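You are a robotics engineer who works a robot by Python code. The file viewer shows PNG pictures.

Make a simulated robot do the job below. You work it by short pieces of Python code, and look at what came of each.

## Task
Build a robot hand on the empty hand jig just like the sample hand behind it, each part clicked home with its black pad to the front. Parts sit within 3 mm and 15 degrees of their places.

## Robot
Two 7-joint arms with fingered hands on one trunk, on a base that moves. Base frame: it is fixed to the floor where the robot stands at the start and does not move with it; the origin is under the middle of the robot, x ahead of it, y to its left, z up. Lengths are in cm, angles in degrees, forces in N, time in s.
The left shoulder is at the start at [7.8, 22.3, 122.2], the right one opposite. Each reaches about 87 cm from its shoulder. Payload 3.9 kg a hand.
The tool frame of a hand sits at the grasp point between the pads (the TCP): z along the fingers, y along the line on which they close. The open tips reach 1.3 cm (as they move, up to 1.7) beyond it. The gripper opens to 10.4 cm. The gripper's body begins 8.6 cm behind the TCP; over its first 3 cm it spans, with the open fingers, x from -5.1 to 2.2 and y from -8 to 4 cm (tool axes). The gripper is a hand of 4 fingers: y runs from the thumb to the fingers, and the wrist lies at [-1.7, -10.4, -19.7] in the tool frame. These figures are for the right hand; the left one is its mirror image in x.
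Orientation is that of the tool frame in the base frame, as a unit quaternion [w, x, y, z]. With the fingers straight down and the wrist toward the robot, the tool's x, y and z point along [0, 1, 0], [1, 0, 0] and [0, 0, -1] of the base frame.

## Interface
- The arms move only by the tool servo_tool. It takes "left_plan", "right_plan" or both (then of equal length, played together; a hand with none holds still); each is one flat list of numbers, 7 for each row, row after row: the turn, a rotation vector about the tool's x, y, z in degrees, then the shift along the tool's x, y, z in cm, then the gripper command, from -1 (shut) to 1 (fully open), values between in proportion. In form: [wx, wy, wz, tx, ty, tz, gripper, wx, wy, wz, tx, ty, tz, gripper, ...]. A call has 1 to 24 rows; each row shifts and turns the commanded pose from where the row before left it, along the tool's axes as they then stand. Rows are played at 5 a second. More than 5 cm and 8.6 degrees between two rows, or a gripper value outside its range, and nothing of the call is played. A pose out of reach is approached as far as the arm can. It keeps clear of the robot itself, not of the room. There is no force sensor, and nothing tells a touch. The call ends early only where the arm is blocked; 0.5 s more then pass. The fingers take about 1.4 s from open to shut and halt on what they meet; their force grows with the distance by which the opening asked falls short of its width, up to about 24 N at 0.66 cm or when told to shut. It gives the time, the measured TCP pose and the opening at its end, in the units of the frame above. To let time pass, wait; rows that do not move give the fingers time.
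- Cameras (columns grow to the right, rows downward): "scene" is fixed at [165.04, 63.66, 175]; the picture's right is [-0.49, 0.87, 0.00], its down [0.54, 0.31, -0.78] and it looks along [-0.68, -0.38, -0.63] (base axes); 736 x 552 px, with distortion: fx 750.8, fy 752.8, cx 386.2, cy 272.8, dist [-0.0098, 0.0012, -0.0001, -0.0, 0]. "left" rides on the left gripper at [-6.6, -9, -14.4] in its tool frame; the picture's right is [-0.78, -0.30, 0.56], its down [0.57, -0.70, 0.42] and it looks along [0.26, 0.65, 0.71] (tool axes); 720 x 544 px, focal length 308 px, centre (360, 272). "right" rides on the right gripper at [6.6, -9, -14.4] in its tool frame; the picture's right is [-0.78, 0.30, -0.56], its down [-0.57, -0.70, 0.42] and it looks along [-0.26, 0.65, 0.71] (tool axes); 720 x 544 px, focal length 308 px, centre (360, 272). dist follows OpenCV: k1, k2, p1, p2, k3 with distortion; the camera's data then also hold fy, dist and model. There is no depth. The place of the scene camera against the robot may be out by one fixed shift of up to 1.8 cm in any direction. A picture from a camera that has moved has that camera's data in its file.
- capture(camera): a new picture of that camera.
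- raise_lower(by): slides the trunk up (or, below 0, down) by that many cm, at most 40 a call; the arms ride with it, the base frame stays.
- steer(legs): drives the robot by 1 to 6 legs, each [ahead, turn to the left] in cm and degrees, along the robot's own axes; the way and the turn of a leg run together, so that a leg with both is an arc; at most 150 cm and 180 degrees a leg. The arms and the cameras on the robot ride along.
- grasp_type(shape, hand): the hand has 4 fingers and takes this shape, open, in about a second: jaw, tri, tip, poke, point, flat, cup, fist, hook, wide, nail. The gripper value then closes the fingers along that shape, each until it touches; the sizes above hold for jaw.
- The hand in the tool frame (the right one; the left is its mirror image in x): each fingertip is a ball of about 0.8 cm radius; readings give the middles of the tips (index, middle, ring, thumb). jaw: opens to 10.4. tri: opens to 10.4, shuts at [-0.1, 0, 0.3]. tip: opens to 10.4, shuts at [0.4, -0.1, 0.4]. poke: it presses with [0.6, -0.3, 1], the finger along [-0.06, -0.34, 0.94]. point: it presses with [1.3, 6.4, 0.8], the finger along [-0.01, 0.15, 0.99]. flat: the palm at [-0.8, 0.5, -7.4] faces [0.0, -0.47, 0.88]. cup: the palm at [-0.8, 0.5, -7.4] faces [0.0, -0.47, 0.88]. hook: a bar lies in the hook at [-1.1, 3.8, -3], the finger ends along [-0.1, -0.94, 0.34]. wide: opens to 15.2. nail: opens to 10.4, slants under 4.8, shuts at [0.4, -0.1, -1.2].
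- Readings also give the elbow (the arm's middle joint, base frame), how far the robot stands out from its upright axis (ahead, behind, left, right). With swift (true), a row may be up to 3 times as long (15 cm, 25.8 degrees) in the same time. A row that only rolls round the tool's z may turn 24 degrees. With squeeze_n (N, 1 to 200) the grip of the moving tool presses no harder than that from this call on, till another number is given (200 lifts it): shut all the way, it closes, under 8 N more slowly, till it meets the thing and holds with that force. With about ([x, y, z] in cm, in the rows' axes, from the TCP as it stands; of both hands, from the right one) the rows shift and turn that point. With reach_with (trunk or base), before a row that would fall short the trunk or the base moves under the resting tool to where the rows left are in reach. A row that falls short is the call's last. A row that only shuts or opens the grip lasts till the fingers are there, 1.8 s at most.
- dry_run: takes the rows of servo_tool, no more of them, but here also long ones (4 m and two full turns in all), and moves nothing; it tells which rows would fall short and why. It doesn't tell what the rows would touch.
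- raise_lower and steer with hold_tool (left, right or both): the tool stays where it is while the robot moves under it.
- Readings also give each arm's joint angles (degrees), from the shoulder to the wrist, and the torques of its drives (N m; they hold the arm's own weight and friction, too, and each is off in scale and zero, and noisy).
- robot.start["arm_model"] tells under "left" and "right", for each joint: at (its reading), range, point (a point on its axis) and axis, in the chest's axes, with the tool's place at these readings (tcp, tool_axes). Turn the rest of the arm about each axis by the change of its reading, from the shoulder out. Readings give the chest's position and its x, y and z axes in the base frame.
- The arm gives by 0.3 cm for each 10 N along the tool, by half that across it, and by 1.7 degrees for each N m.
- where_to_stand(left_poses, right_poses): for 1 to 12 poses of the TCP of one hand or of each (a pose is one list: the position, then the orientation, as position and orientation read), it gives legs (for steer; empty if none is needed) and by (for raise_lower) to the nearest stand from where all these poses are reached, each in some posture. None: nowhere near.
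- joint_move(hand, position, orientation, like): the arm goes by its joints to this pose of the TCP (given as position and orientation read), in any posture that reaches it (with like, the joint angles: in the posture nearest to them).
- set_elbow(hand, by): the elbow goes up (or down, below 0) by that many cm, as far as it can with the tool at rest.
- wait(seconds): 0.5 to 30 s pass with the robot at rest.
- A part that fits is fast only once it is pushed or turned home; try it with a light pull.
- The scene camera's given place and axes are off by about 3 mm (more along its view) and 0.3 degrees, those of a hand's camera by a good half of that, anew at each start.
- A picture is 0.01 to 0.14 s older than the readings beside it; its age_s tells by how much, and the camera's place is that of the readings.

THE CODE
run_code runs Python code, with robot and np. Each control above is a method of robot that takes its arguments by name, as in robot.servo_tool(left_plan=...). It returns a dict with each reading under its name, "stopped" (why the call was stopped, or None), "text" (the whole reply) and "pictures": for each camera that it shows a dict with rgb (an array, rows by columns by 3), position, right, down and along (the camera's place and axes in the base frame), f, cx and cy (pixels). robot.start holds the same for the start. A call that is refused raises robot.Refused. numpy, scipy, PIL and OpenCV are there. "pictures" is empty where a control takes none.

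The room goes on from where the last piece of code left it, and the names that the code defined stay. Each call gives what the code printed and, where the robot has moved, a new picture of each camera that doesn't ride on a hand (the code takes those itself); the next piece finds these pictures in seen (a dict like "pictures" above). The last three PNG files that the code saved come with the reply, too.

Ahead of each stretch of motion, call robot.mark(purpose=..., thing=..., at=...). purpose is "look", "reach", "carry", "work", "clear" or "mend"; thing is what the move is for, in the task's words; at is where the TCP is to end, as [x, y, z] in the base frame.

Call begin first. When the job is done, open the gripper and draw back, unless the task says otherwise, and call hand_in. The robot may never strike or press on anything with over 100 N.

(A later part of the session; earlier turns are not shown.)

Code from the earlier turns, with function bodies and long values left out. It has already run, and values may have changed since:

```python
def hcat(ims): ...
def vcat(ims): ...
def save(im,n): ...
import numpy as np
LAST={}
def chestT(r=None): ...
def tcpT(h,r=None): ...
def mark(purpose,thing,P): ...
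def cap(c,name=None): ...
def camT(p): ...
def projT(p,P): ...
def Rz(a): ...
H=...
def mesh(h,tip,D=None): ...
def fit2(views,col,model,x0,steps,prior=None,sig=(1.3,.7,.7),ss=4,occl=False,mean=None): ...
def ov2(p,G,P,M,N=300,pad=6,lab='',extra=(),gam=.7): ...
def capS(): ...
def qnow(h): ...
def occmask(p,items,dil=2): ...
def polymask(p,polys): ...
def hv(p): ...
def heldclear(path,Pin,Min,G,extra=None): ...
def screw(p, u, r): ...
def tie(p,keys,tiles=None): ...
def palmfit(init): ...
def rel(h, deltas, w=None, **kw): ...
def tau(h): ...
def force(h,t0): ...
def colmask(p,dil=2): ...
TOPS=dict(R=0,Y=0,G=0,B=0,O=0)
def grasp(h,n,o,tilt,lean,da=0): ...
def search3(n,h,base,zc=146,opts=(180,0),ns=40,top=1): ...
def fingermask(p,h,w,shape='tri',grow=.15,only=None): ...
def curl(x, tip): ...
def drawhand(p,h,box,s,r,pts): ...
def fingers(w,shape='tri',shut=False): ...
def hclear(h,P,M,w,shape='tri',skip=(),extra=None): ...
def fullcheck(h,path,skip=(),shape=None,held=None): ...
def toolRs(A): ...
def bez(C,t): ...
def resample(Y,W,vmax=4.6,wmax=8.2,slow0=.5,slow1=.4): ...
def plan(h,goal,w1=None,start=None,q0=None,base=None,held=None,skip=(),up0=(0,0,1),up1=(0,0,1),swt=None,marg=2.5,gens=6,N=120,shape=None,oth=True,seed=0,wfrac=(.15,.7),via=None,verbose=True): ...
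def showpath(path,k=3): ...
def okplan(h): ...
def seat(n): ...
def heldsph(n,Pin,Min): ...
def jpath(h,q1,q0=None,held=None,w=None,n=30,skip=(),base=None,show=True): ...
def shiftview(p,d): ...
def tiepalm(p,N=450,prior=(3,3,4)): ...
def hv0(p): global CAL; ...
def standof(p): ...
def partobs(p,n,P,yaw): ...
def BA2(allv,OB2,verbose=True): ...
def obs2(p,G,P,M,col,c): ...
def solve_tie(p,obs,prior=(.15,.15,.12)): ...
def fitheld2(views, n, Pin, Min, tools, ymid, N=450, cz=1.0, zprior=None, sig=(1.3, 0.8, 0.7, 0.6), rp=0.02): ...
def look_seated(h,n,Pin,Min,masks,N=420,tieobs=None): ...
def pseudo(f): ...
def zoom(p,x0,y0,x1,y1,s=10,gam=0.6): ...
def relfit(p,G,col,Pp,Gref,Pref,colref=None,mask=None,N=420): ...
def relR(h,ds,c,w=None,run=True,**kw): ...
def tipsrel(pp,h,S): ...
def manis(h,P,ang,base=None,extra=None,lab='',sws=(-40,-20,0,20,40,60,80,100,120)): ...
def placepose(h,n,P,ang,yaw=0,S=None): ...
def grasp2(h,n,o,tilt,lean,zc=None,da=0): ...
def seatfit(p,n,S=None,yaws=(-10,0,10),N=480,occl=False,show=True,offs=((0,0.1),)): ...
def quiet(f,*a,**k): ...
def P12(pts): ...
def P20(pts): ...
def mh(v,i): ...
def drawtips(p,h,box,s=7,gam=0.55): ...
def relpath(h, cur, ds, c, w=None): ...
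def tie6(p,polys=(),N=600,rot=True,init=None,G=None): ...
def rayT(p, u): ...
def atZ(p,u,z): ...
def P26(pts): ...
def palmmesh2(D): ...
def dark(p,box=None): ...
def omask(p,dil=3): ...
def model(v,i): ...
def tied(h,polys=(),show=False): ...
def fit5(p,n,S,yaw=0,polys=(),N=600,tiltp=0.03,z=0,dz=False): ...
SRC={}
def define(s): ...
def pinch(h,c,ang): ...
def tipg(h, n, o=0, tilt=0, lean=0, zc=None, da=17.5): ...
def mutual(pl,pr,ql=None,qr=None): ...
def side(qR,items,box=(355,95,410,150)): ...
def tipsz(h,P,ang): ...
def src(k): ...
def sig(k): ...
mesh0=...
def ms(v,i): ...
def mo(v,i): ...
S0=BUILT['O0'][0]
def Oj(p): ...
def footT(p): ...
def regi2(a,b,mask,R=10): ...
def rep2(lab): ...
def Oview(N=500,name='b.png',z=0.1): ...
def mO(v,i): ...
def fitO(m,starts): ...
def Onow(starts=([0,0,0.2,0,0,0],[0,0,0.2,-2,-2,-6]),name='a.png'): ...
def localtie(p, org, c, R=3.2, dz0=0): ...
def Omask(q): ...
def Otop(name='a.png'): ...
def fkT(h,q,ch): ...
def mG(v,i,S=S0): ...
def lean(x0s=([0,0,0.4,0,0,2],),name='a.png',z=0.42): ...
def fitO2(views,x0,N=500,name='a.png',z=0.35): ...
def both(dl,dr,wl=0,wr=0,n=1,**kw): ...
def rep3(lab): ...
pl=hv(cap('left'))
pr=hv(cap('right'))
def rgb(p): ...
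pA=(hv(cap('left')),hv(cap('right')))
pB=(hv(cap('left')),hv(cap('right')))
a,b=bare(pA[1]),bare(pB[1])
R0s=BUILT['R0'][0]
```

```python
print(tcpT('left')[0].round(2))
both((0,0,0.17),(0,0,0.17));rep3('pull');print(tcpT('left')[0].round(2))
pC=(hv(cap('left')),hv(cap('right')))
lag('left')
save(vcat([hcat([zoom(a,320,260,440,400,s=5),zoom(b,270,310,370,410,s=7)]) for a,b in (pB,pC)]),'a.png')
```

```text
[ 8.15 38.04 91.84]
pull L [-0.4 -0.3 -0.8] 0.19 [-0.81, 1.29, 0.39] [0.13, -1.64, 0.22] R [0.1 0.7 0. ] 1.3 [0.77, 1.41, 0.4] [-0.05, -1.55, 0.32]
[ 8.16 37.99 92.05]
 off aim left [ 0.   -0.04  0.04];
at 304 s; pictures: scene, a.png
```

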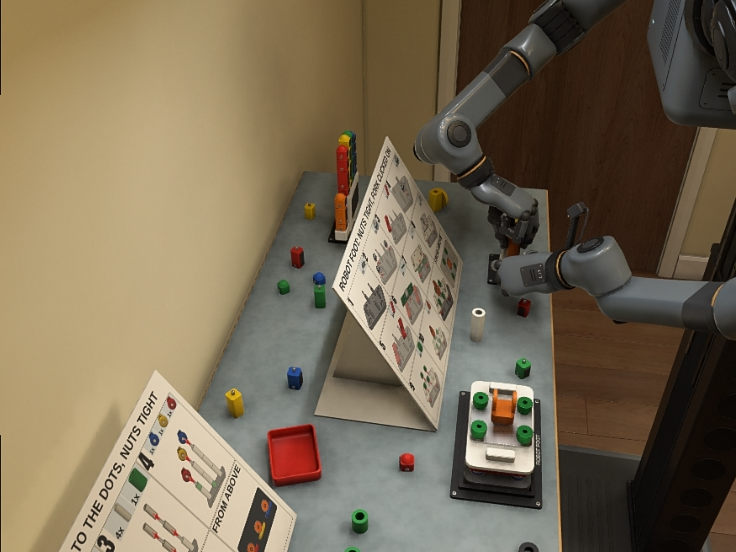

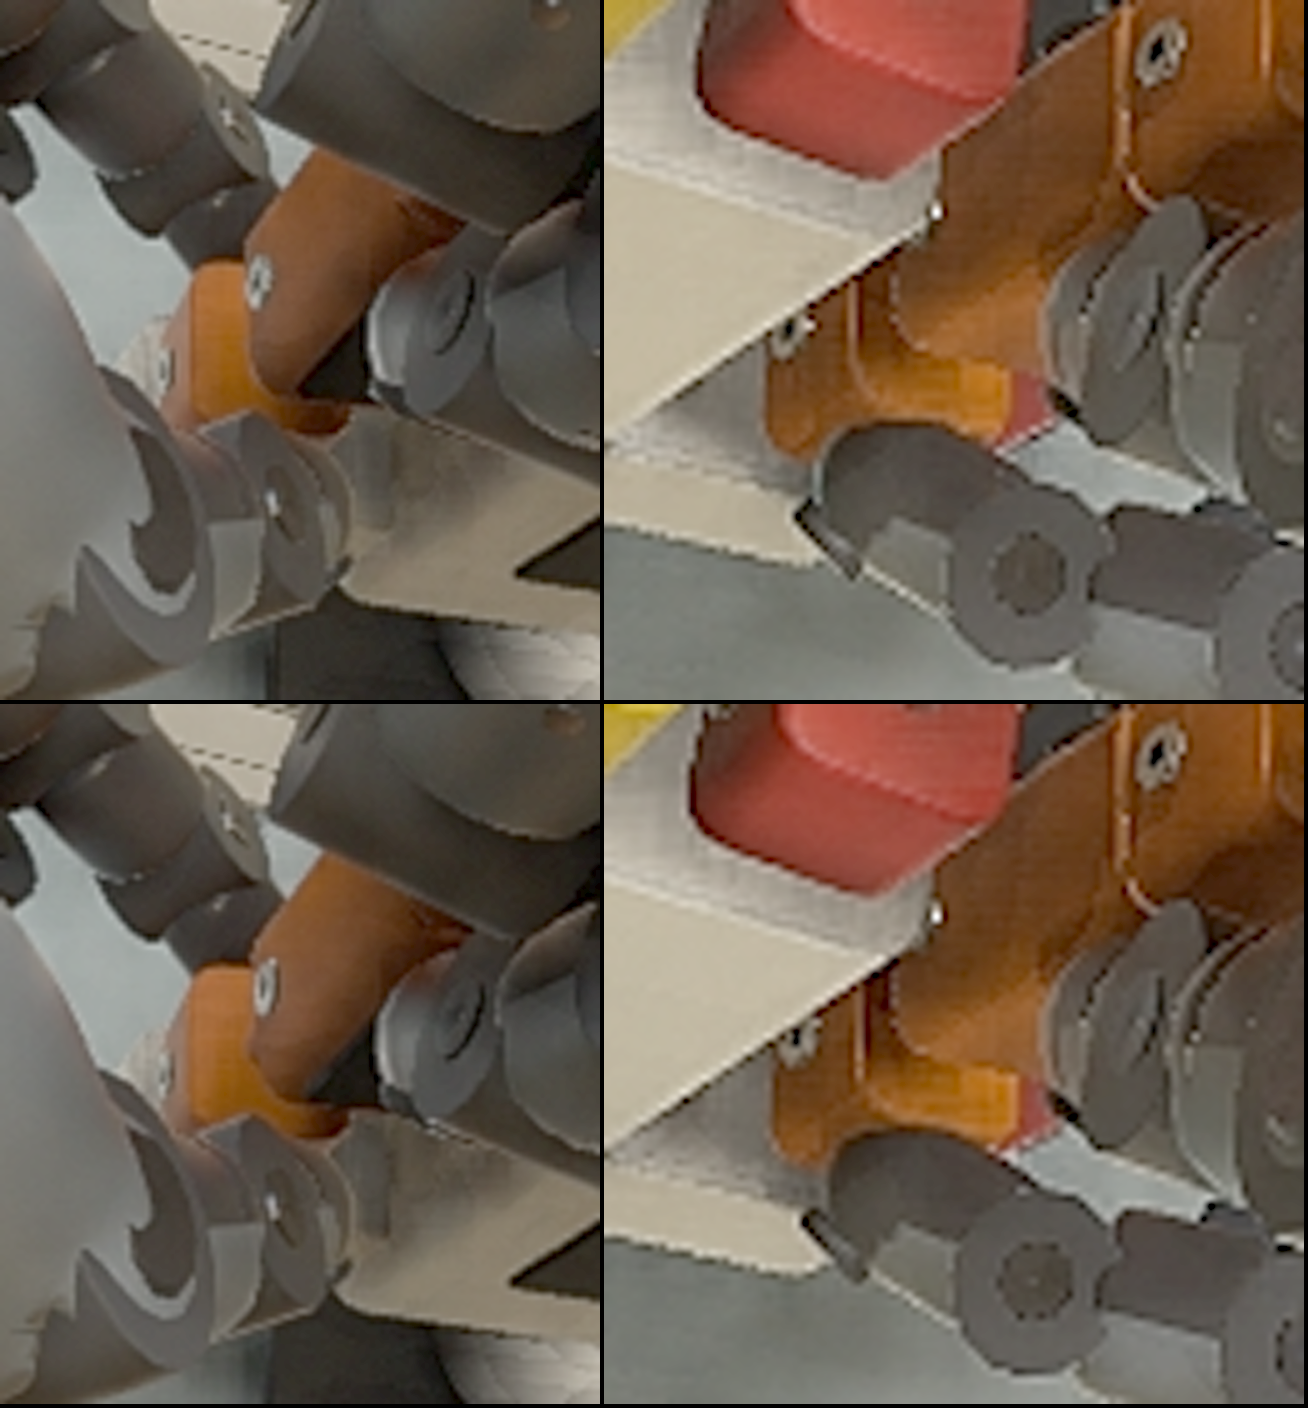

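```python
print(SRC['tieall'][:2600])
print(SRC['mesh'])
ql=tieall('left',p=pC[0],skip='O');qr=tieall('right',p=pC[1],skip='O')
save(hcat([ql['tile'],qr['tile']]),'a.png')
```

```text
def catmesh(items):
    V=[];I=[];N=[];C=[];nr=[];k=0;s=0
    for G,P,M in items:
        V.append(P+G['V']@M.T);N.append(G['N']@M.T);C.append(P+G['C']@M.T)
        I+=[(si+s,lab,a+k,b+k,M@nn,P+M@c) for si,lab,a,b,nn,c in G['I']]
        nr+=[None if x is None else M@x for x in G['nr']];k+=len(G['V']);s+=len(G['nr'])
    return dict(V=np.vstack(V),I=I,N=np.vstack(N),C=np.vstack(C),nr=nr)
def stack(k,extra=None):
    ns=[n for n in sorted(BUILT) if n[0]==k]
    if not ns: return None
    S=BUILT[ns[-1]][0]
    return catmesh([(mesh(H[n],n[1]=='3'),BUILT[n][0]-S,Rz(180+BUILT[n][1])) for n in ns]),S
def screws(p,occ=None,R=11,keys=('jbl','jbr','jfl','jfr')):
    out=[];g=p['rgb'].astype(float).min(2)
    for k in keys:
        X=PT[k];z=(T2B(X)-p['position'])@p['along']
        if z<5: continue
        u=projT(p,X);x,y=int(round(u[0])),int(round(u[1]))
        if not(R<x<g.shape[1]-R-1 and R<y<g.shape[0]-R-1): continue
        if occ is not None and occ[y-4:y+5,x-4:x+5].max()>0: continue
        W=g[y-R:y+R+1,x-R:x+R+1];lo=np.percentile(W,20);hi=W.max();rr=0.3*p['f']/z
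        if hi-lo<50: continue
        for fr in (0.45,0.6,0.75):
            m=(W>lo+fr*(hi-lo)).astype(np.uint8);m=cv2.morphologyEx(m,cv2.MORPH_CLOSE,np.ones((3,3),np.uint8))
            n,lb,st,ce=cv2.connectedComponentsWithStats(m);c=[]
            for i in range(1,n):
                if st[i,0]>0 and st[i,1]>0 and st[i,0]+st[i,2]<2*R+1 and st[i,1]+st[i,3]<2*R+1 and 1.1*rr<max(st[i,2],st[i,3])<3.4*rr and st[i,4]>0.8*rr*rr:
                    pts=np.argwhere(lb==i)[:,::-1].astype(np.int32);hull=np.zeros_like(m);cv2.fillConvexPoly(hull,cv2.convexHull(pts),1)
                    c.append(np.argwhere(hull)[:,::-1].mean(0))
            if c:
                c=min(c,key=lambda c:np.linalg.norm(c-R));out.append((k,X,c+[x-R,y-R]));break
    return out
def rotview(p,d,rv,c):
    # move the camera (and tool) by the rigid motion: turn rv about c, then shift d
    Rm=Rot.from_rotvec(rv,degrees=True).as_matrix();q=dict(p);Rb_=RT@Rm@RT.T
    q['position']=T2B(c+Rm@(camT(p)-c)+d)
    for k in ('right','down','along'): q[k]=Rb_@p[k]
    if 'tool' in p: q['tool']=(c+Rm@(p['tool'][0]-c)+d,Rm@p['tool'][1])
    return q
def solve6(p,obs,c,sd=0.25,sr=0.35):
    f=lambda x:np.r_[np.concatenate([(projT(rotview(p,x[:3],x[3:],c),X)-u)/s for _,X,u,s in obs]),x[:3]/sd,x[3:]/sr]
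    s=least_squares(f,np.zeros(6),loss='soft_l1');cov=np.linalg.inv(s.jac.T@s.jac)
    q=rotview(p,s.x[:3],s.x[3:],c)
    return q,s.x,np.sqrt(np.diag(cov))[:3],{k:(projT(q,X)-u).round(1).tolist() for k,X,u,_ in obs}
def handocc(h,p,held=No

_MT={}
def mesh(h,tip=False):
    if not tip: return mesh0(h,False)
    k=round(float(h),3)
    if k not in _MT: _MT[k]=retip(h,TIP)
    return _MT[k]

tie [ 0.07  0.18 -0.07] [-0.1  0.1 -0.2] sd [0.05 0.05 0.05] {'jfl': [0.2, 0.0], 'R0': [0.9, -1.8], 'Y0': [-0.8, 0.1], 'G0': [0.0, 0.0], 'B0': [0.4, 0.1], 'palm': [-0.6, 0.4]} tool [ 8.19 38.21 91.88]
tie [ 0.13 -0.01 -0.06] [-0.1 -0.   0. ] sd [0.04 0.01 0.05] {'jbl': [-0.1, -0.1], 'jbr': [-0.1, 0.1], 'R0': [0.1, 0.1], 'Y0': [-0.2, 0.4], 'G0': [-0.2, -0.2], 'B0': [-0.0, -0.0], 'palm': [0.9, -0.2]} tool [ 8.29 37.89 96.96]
at 304 s; pictures: a.png
```

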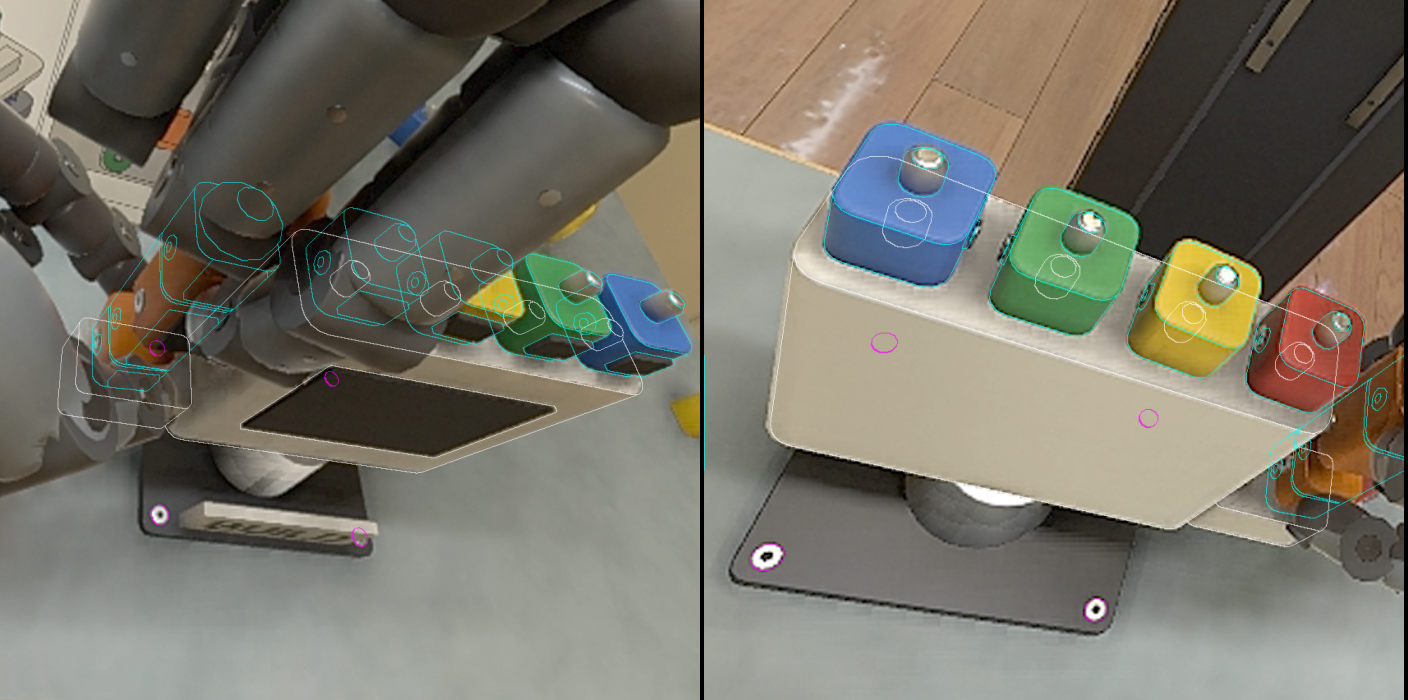

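```python
G0m=mesh(1.6,False)
rows=[]
for z in (0.6,0.9):
    rows.append(hcat([ov2(q,G0m,S0+[0,0,z],Rz(180),N=650,pad=14,gam=0.55) for q in (bare(ql),bare(qr))]))
save(vcat(rows),'a.png')
print(camT(ql),camT(qr))
```

```text
[  0.56  43.33 107.26] [ 16.74  28.13 110.32]
at 304 s; pictures: a.png
```

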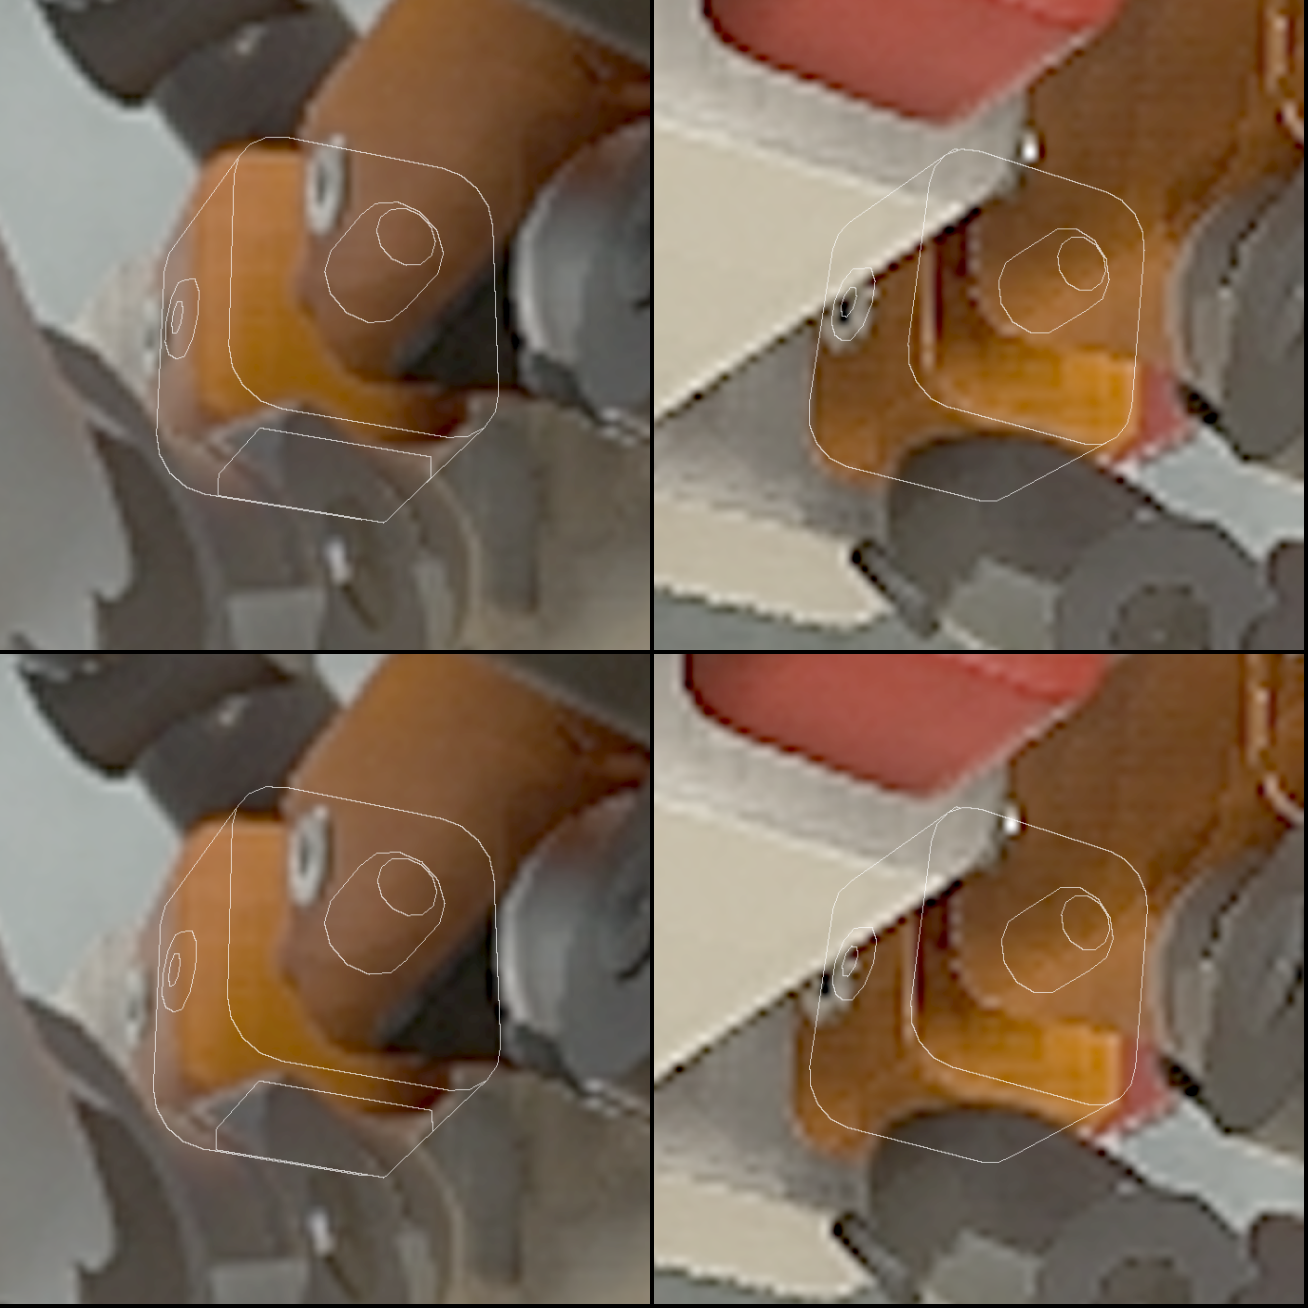

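```python
P,M=tcpT('left');print(qnow('left').round(0))
mark('mend','orange thumb knuckle',P-[0,0,0.6])
tl1=tau('left');a0=bare(hv(cap('right')))
Xo=S0+[0,-0.95,1.0];refs=[R0s+[0,0,2.2],R0s+[0,-0.95,0.6]]
def lookO(lab):
    b=bare(hv(cap('right')));F=force('left',tl1)
    print(lab,'F',F.round(1),'tcp',(tcpT('left')[0]-P).round(2),'rivet',studdz(a0,b,Xo,refs,r=0.45),'corner',studdz(a0,b,S0+[0.9,-0.9,2.0],refs,r=0.45),LAST['left_fingertips'][0],LAST['left_fingertips'][3]);return b
rel('left',[(0,-0.03,-0.3),(0,-0.05,-0.6)]);b1=lookO('1')
rel('left',[(0,0,-0.22),(0,0,-0.42)]);b2=lookO('2')
save(hcat([zoom(x,270,320,340,400,s=7) for x in (a0,b1,b2)]),'a.png')
```

```text
[-22.  29. -54.  93. -74. -17. 160.]
1 F [ 1.6 -0.5 -2.2] tcp [ 0.09 -0.04 -0.42] rivet (-0.56, -0.03) corner (-0.7, 0.01) [-0.81, 1.29, 0.39] [0.02, -1.71, 0.24]
2 F [  1.9   0.4 -11.8] tcp [ 0.07 -0.01 -0.68] rivet (-0.56, 0.01) corner (1.88, -0.95) [-0.81, 1.29, 0.39] [-0.08, -1.72, 0.28]
at 306 s; pictures: scene, a.png
```

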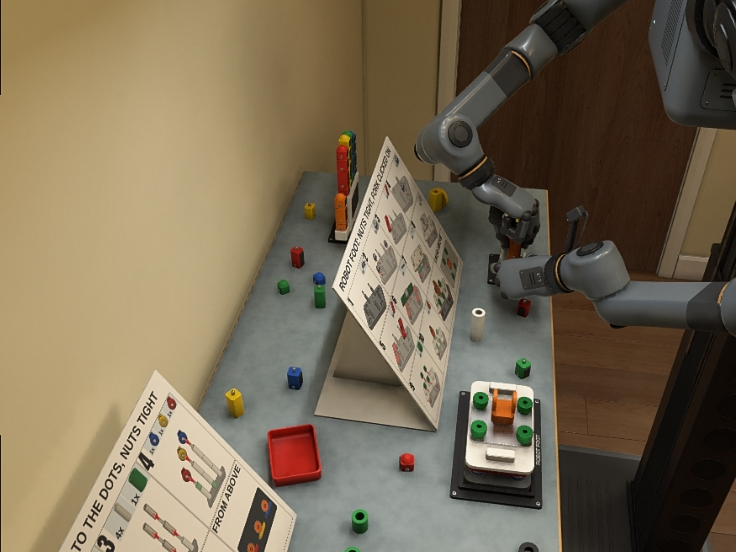

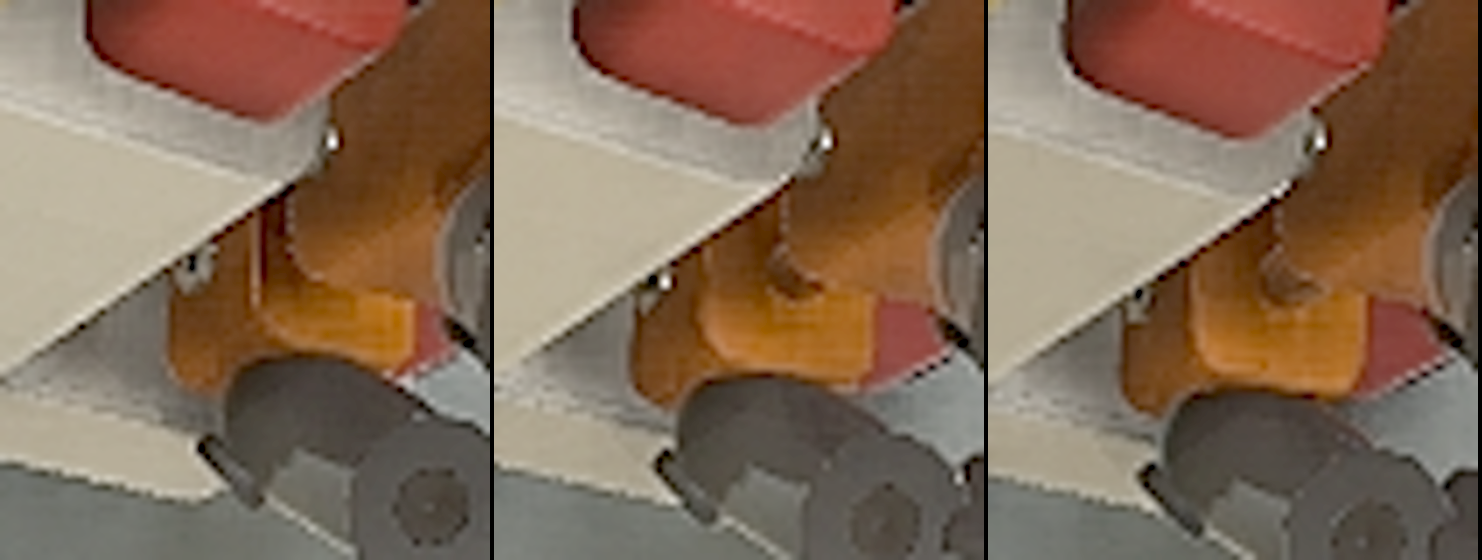

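```python
rel('left',[(0,0,0.25),(0,0,0.48)]);b3=lookO('3')
rel('left',[(0,0,0.22)]);b4=lookO('4')
save(hcat([zoom(x,270,320,340,400,s=6) for x in (b1,b2,b3,b4)]),'a.png')
```

```text
3 F [ 0.2  0.2 -2.9] tcp [ 0.09  0.01 -0.42] rivet (-0.44, -0.03) corner (1.72, -0.85) [-0.81, 1.29, 0.39] [0.02, -1.66, 0.31]
4 F [0.7 1.4 1.5] tcp [ 0.09  0.02 -0.37] rivet (-0.62, -0.0) corner (-0.71, 0.06) [-0.81, 1.29, 0.39] [0.02, -1.66, 0.31]
at 307 s; pictures: scene, a.png
```

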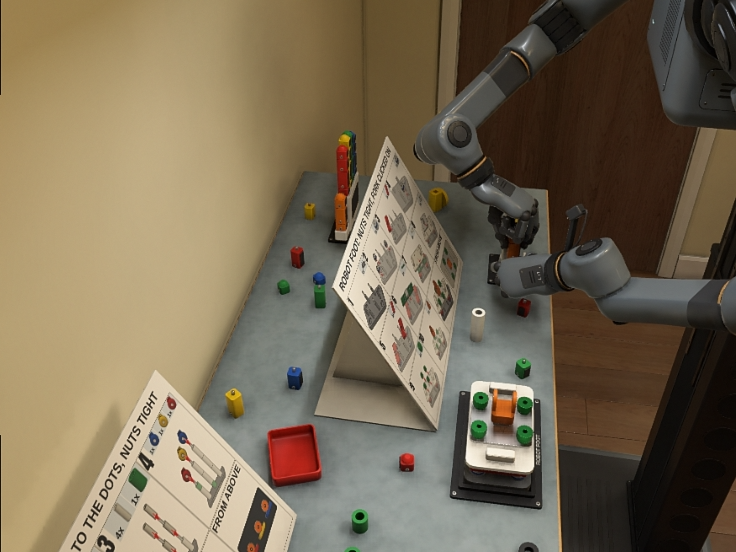

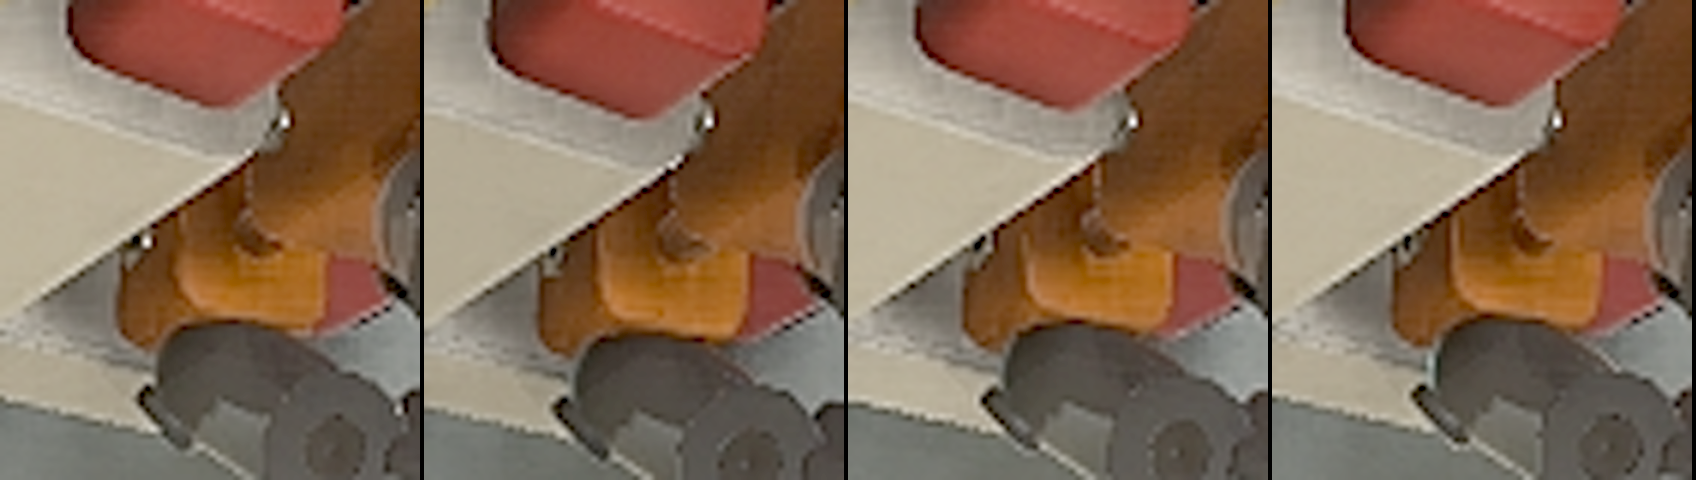

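```python
rel('left',[(0,0,0.14)]);b5=lookO('5');lag('left')
Xs=S0+[0.5,0,1.65]
for x in (b1,b2,b3,b5): print(studdz(b4,x,S0+[0.8,-0.8,1.6],refs,r=0.5),studdz(b4,x,S0+[0.8,0.8,1.6],refs,r=0.5))
save(hcat([zoom(x,270,320,340,400,s=8) for x in (b4,b5)]),'a.png')
```

```text
5 F [-2.5  1.   3. ] tcp [ 0.01 -0.1   0.02] rivet (-0.24, -0.03) corner (-0.26, 0.02) [-0.81, 1.29, 0.39] [0.11, -1.68, 0.32]
 off aim left [-0.08 -0.12  0.25];(0.01, -0.07) (0.05, -0.04)
(0.03, 0.0) (0.05, -0.03)
(0.01, -0.03) (0.06, -0.03)
(0.41, -0.03) (0.4, -0.05)
at 307 s; pictures: scene, a.png
```

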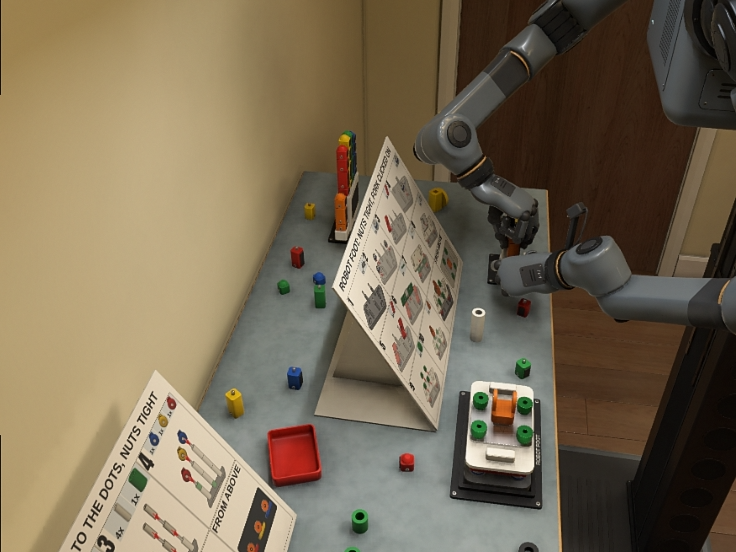

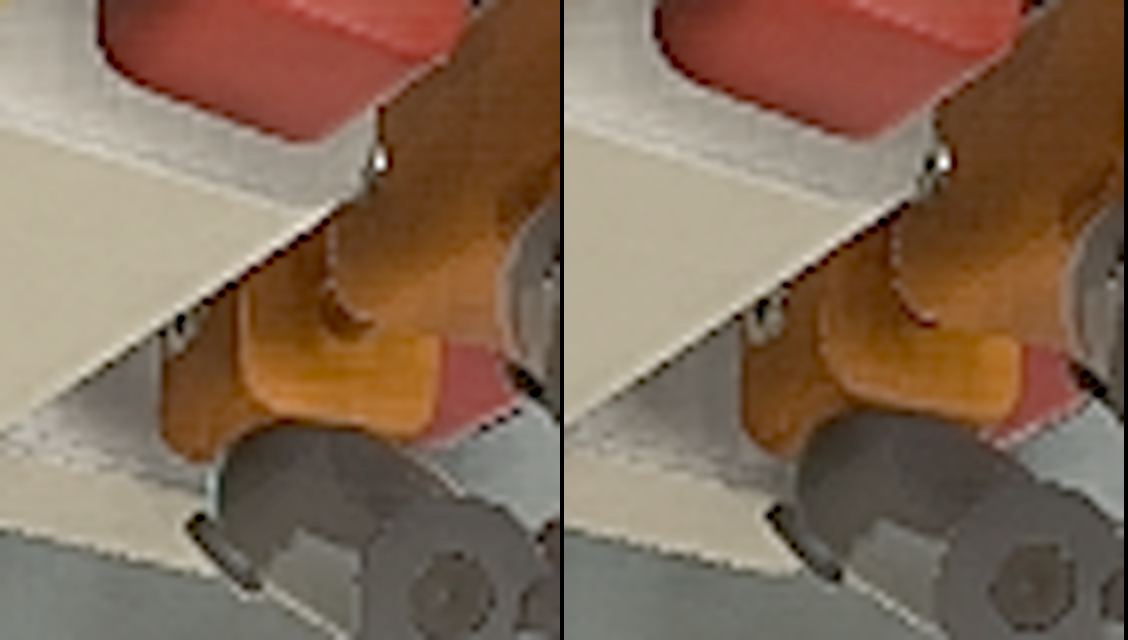

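```python
P,M=tcpT('right')
pth=[(P+[0,0,1.2],M,0),(P+[0,0,2.4],M,0)]
print(fullcheck('right',pth,skip=('O0','O1','O3')))
print(SRC['fitH'][:200])
import inspect
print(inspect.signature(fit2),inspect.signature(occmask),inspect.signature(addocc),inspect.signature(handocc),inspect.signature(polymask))
print(SRC['handocc'][SRC['handocc'].find('def handocc'):][:2600])
```

```text
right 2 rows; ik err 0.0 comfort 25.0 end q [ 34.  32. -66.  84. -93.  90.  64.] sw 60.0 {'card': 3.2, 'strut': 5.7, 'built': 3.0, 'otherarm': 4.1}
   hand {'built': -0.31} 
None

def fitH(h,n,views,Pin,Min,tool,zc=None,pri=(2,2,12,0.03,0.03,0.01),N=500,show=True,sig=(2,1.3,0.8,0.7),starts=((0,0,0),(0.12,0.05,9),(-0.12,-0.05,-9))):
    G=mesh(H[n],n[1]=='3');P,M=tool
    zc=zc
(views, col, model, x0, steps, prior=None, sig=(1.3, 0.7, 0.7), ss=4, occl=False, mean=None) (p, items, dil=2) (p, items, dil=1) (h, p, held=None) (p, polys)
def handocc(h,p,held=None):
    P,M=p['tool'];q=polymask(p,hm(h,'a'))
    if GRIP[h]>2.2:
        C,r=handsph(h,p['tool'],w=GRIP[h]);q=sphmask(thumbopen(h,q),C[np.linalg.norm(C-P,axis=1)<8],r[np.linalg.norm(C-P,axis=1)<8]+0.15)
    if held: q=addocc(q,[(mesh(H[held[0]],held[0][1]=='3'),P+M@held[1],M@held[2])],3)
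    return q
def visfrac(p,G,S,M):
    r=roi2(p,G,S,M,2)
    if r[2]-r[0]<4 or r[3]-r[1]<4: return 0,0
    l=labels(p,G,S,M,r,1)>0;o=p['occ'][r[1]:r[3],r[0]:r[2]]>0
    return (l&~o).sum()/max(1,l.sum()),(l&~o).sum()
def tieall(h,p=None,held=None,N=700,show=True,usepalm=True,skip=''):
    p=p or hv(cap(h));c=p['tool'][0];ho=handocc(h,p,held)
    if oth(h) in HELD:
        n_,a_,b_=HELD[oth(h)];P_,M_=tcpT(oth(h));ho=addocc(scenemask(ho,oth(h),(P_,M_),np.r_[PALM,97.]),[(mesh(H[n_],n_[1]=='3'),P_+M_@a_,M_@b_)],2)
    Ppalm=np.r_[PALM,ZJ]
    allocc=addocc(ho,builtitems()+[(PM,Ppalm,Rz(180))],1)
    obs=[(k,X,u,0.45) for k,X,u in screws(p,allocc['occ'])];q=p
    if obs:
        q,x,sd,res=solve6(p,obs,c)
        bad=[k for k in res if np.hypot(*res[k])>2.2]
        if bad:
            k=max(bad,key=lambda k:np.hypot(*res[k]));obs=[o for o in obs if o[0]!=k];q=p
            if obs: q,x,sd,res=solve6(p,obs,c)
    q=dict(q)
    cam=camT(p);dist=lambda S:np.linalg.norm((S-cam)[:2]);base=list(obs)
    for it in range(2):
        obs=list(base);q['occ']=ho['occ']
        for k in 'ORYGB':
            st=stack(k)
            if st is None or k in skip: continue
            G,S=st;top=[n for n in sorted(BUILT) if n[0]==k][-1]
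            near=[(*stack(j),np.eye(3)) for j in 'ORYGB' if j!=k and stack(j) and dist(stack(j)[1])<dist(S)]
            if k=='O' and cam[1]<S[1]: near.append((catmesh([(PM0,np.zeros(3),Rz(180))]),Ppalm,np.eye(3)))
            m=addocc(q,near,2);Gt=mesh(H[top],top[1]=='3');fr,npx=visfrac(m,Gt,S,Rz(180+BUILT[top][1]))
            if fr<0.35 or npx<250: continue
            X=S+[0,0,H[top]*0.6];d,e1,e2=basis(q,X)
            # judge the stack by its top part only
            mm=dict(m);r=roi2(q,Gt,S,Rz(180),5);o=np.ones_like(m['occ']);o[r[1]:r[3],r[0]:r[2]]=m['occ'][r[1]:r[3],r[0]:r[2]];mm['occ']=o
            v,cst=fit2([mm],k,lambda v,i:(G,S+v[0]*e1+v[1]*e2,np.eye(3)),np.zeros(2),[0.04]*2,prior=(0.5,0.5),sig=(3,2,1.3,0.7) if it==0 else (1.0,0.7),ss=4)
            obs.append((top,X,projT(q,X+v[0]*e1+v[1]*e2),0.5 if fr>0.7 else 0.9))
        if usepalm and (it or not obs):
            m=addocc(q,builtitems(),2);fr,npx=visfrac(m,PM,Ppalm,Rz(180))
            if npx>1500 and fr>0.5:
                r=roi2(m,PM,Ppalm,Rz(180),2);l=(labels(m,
at 307 s; pictures: none, as the robot has not moved
```

```python
BUILT_O={k:BUILT.pop(k) for k in ('O1','O3')};TOPS['O']=1.6
define('''
def mesh(h,tip=False):
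    if abs(h-3.601)<1e-6 and 'UNIT' in globals(): return UNIT
    if not tip: return mesh0(h,False)
    k=round(float(h),3)
    if k not in _MT: _MT[k]=retip(h,TIP)
    return _MT[k]
''')
UNIT=catmesh([(mesh0(3.6,False),np.zeros(3),np.eye(3)),(mesh(1.9,True),np.array([0,0,3.55]),np.eye(3))])
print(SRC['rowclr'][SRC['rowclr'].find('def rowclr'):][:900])
print(rowclr('right',[(P,M,0)]+pth))
print(rowclr('right',[(P,M,0)]+pth,skip=('O','O0','O1')))
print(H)
```

```text
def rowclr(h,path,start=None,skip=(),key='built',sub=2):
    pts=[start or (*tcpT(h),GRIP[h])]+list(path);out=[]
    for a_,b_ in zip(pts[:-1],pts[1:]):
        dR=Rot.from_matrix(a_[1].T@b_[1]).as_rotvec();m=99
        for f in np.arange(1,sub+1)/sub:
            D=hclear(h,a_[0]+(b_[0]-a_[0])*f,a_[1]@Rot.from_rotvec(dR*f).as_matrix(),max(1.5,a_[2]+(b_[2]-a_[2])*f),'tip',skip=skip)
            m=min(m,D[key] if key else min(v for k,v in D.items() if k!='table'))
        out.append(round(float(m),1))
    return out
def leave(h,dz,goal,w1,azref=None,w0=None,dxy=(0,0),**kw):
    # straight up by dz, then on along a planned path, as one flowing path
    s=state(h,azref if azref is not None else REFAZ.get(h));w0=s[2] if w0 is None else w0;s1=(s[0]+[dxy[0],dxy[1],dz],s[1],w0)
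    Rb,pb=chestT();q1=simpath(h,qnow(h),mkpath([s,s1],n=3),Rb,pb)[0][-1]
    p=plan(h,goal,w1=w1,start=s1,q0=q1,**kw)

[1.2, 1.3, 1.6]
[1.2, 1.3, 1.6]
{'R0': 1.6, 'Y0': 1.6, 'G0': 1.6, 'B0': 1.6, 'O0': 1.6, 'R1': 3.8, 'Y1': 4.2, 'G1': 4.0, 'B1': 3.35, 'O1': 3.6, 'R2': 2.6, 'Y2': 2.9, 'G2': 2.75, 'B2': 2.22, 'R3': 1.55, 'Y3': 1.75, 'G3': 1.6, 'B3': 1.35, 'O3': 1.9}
at 307 s; pictures: none, as the robot has not moved
```

```python
mark('mend','orange thumb knuckle',tcpT('left')[0]-[0,0,0.3])
both((0,0,-0.1),(0,0,2.4),n=2);print(force('left',tl1).round(1),tcpT('left')[0].round(2));lag('left')
H['O1']=3.601
pl=hv(cap('left'));pr=hv(cap('right'))
ql=tieall('left',p=pl,skip='O');qr=tieall('right',p=pr,skip='O')
save(hcat([ov2(q,G0m,S0+[0,0,0.3],Rz(180),N=650,pad=30,gam=0.55) for q in (bare(ql),bare(qr))]),'a.png')
```

```text
[ 1.  -0.  -1.1] [ 8.18 37.94 92.02]
 off aim left [0.01 0.05 0.05];tie [ 0.12  0.18 -0.18] [ 0.   0.2 -0.2] sd [0.05 0.05 0.05] {'jfl': [0.2, 0.1], 'R0': [1.8, -1.3], 'Y0': [-0.6, 0.1], 'G0': [-0.1, 0.1], 'B0': [0.6, 0.2], 'palm': [-0.8, 0.1]} tool [ 8.3  38.13 91.7 ]
tie [ 0.15 -0.01 -0.  ] [-0.1 -0.2  0. ] sd [0.05 0.02 0.06] {'jbl': [0.0, 0.1], 'jbr': [-0.1, 0.0], 'R0': [-0.0, -0.0], 'Y0': [-0.1, 0.4], 'G0': [-0.2, -0.1], 'B0': [-0.0, 0.0], 'palm': [0.8, -0.3]} tool [ 8.26 38.03 99.43]
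at 308 s; pictures: scene, a.png
```

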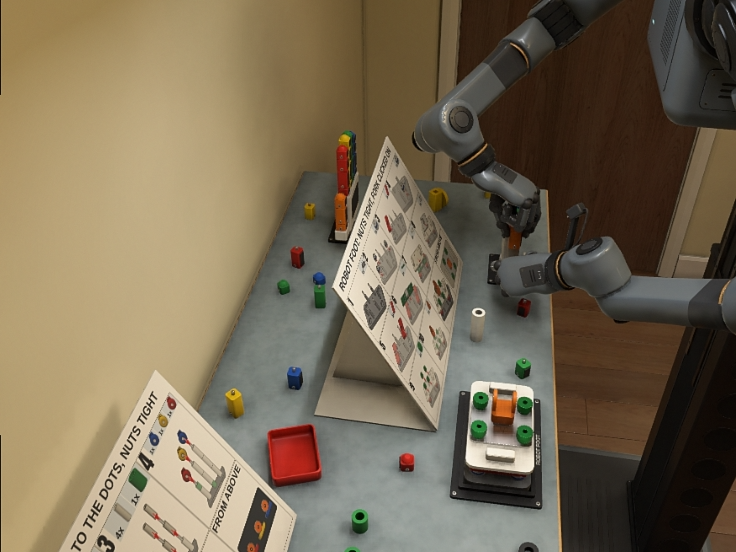

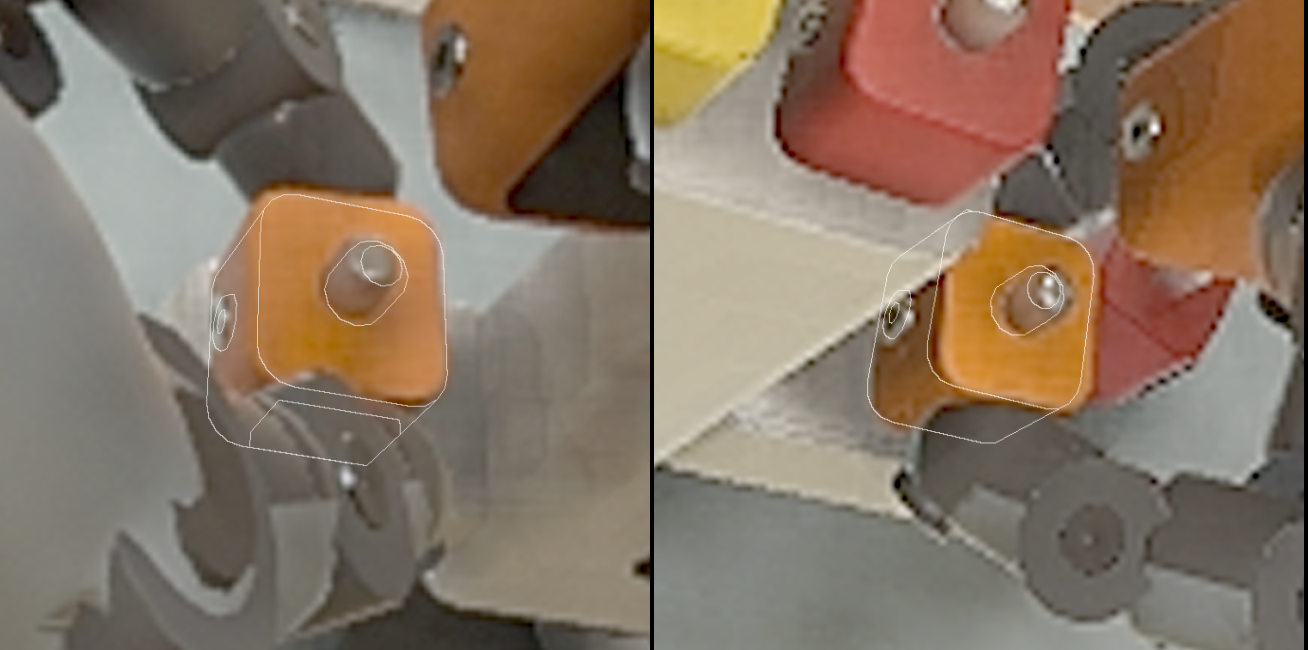

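```python
define('''
def studO(pl_,pr_,al,ar):
    # shift of the thumb knuckle's stud against the palm, from both hand cameras (al, ar: tied first pictures)
    X=S0+[0,0,2.5];A=[];B=[]
    for a,b,rf in ((ar,pr_,[BUILT[k][0]+[0,0,2.2] for k in ('R0','Y0')]),):
        a=bare(a);ref=np.mean([regi(a,b,patch(a,x,0.6)) for x in rf],0);d=regi2(a,b,patch(a,X,0.5))-ref
        u=projT(a,X).ravel();dz=(projT(a,X+[0,0,0.1]).ravel()-u)*10
        return round(float(d@dz/(dz@dz)),2),round(float(d@[dz[1],-dz[0]]/(dz@dz)),2)
def regi2(a,b,mask,R=8):
    from scipy.ndimage import map_coordinates
    from scipy.optimize import minimize
    A=cv2.GaussianBlur(a['rgb'].astype(np.float32),(0,0),0.8);B=cv2.GaussianBlur(b['rgb'].astype(np.float32),(0,0),0.8)
    ys,xs=np.nonzero(mask);a0=A[ys,xs]
    def f(d):
        b0=np.stack([map_coordinates(B[...,c],[ys+d[1],xs+d[0]],order=1) for c in range(3)],1)
        g=(a0*b0).sum()/(b0*b0).sum();return np.sqrt(((b0*g-a0)**2).sum(1)+100).mean()
    best=min(([dx,dy] for dx in range(-R,R+1) for dy in range(-R,R+1)),key=f)
    return minimize(f,best,method='Nelder-Mead',options=dict(xatol=0.01,fatol=1e-4,initial_simplex=np.array(best)+np.array([[0,0],[.5,0],[0,.5]]))).x
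''')
P0=tcpT('left')[0];tl1=tau('left');SER=[(pl,pr)]
def stepO(d,lab=''):
    rel('left',[d]);a=hv(cap('left'));b=hv(cap('right'));SER.append((a,b))
    print(lab,d,'F',force('left',tl1).round(1),'tcp',(tcpT('left')[0]-P0).round(2),'stud',studO(a,b,ql,qr),'zc',chestT()[1][2].round(2),LAST['left_fingertips'][3])
for i in range(5): stepO((0,0,-0.13))
save(hcat([zoom(x[1],270,320,340,400,s=4) for x in SER]),'a.png')
```

```text
(0, 0, -0.13) F [-1.1 -0.4  1.3] tcp [ 0.03  0.06 -0.25] stud (-0.17, 0.01) zc 146.01 [0.11, -1.68, 0.32]
 (0, 0, -0.13) F [-0.8 -1.3 -0.8] tcp [ 0.09  0.05 -0.45] stud (-0.32, 0.04) zc 146.02 [0.11, -1.68, 0.32]
 (0, 0, -0.13) F [-0.6 -0.4 -1.9] tcp [ 0.02  0.06 -0.43] stud (-0.45, 0.02) zc 146.02 [-0.05, -1.63, 0.26]
 (0, 0, -0.13) F [ 1.3 -1.1 -5.1] tcp [ 0.01  0.04 -0.48] stud (-0.46, 0.08) zc 145.93 [-0.05, -1.63, 0.26]
 (0, 0, -0.13) F [ 0.8 -1.3 -9.2] tcp [ 0.06  0.1  -0.57] stud (-0.4, 0.12) zc 146.07 [-0.05, -1.63, 0.26]
at 310 s; pictures: scene, a.png
```

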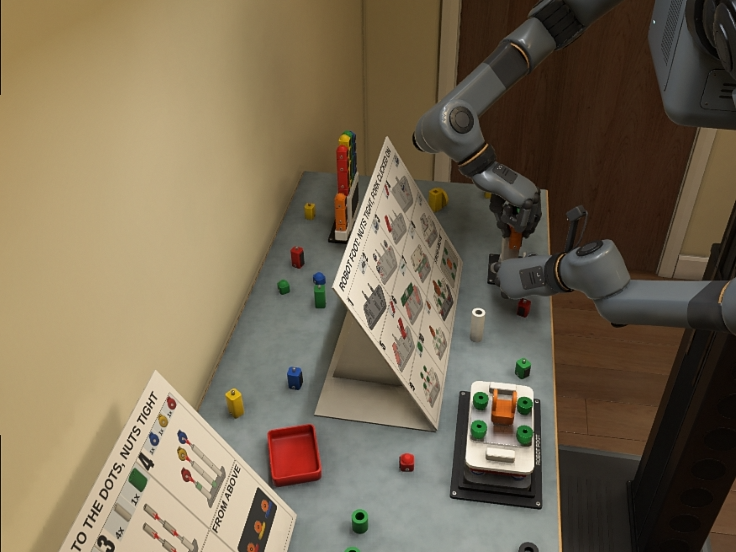

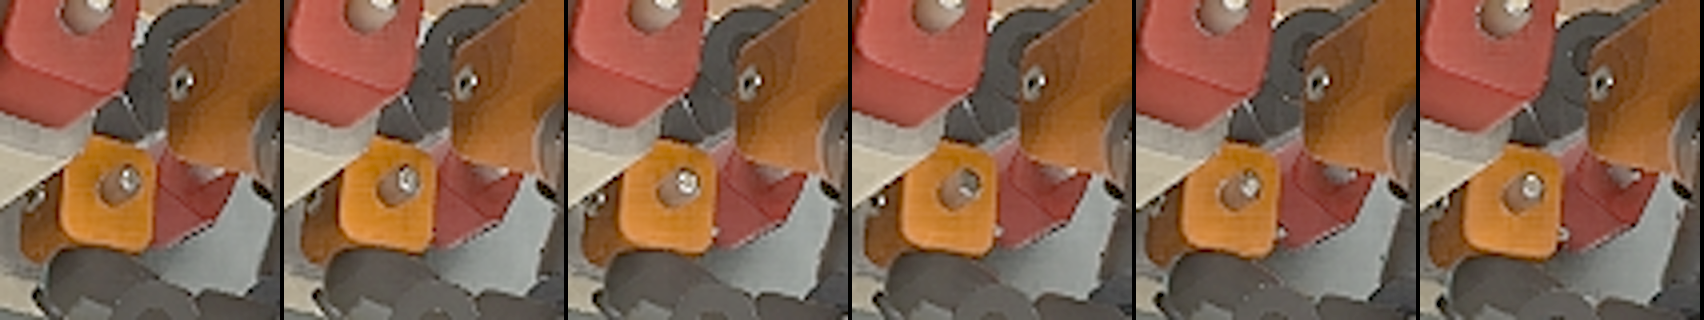

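```python
stepO((0,0,-0.1),'max')
stepO((0,0,0.3),'ease')
mark('clear','orange thumb knuckle',tcpT('left')[0])
rel('left',[(0,0,0,3.6)]);a=hv(cap('left'));b=hv(cap('right'));SER.append((a,b))
print('open F',force('left',tl1).round(1),'tcp',(tcpT('left')[0]-P0).round(2),'stud',studO(a,b,ql,qr),LAST['left_gripper_width'])
ql2=tieall('left',p=a,skip='O');qr2=tieall('right',p=b,skip='O')
save(vcat([hcat([ov2(q,G0m,S0+[0,0,0.0],Rz(180),N=650,pad=20,gam=0.55) for q in (bare(ql2),bare(qr2))]),hcat([zoom(x[1],270,320,340,400,s=6) for x in SER[-3:]])]),'a.png')
```

```text
max (0, 0, -0.1) F [  1.6  -2.7 -11.4] tcp [ 0.06  0.1  -0.59] stud (-0.41, 0.11) zc 146.06 [-0.05, -1.63, 0.26]
ease (0, 0, 0.3) F [ 0.3  0.2 -5. ] tcp [ 0.06  0.1  -0.53] stud (-0.41, 0.11) zc 146.05 [-0.05, -1.63, 0.26]
open F [-1.5 -1.5  1.8] tcp [ 0.1   0.1  -0.74] stud (-0.45, 0.07) 3.71
tie [ 0.03  0.12 -0.16] [-0.2  0.  -0.1] sd [0.04 0.05 0.04] {'jfl': [0.2, 0.0], 'R0': [0.4, -0.1], 'Y0': [-0.3, -0.0], 'G0': [0.0, -0.1], 'B0': [0.5, 0.4], 'palm': [-0.6, 0.1]} tool [ 8.35 38.13 91.1 ]
tie [ 0.18 -0.06  0.02] [-0.  -0.1  0. ] sd [0.05 0.02 0.06] {'jbl': [0.0, 0.0], 'jbr': [-0.1, 0.0], 'R0': [0.1, -0.0], 'Y0': [-0.2, 0.4], 'G0': [-0.1, -0.0], 'B0': [-0.1, -0.0], 'palm': [0.7, -0.3]} tool [ 8.29 38.05 99.41]
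at 313 s; pictures: scene, a.png
```

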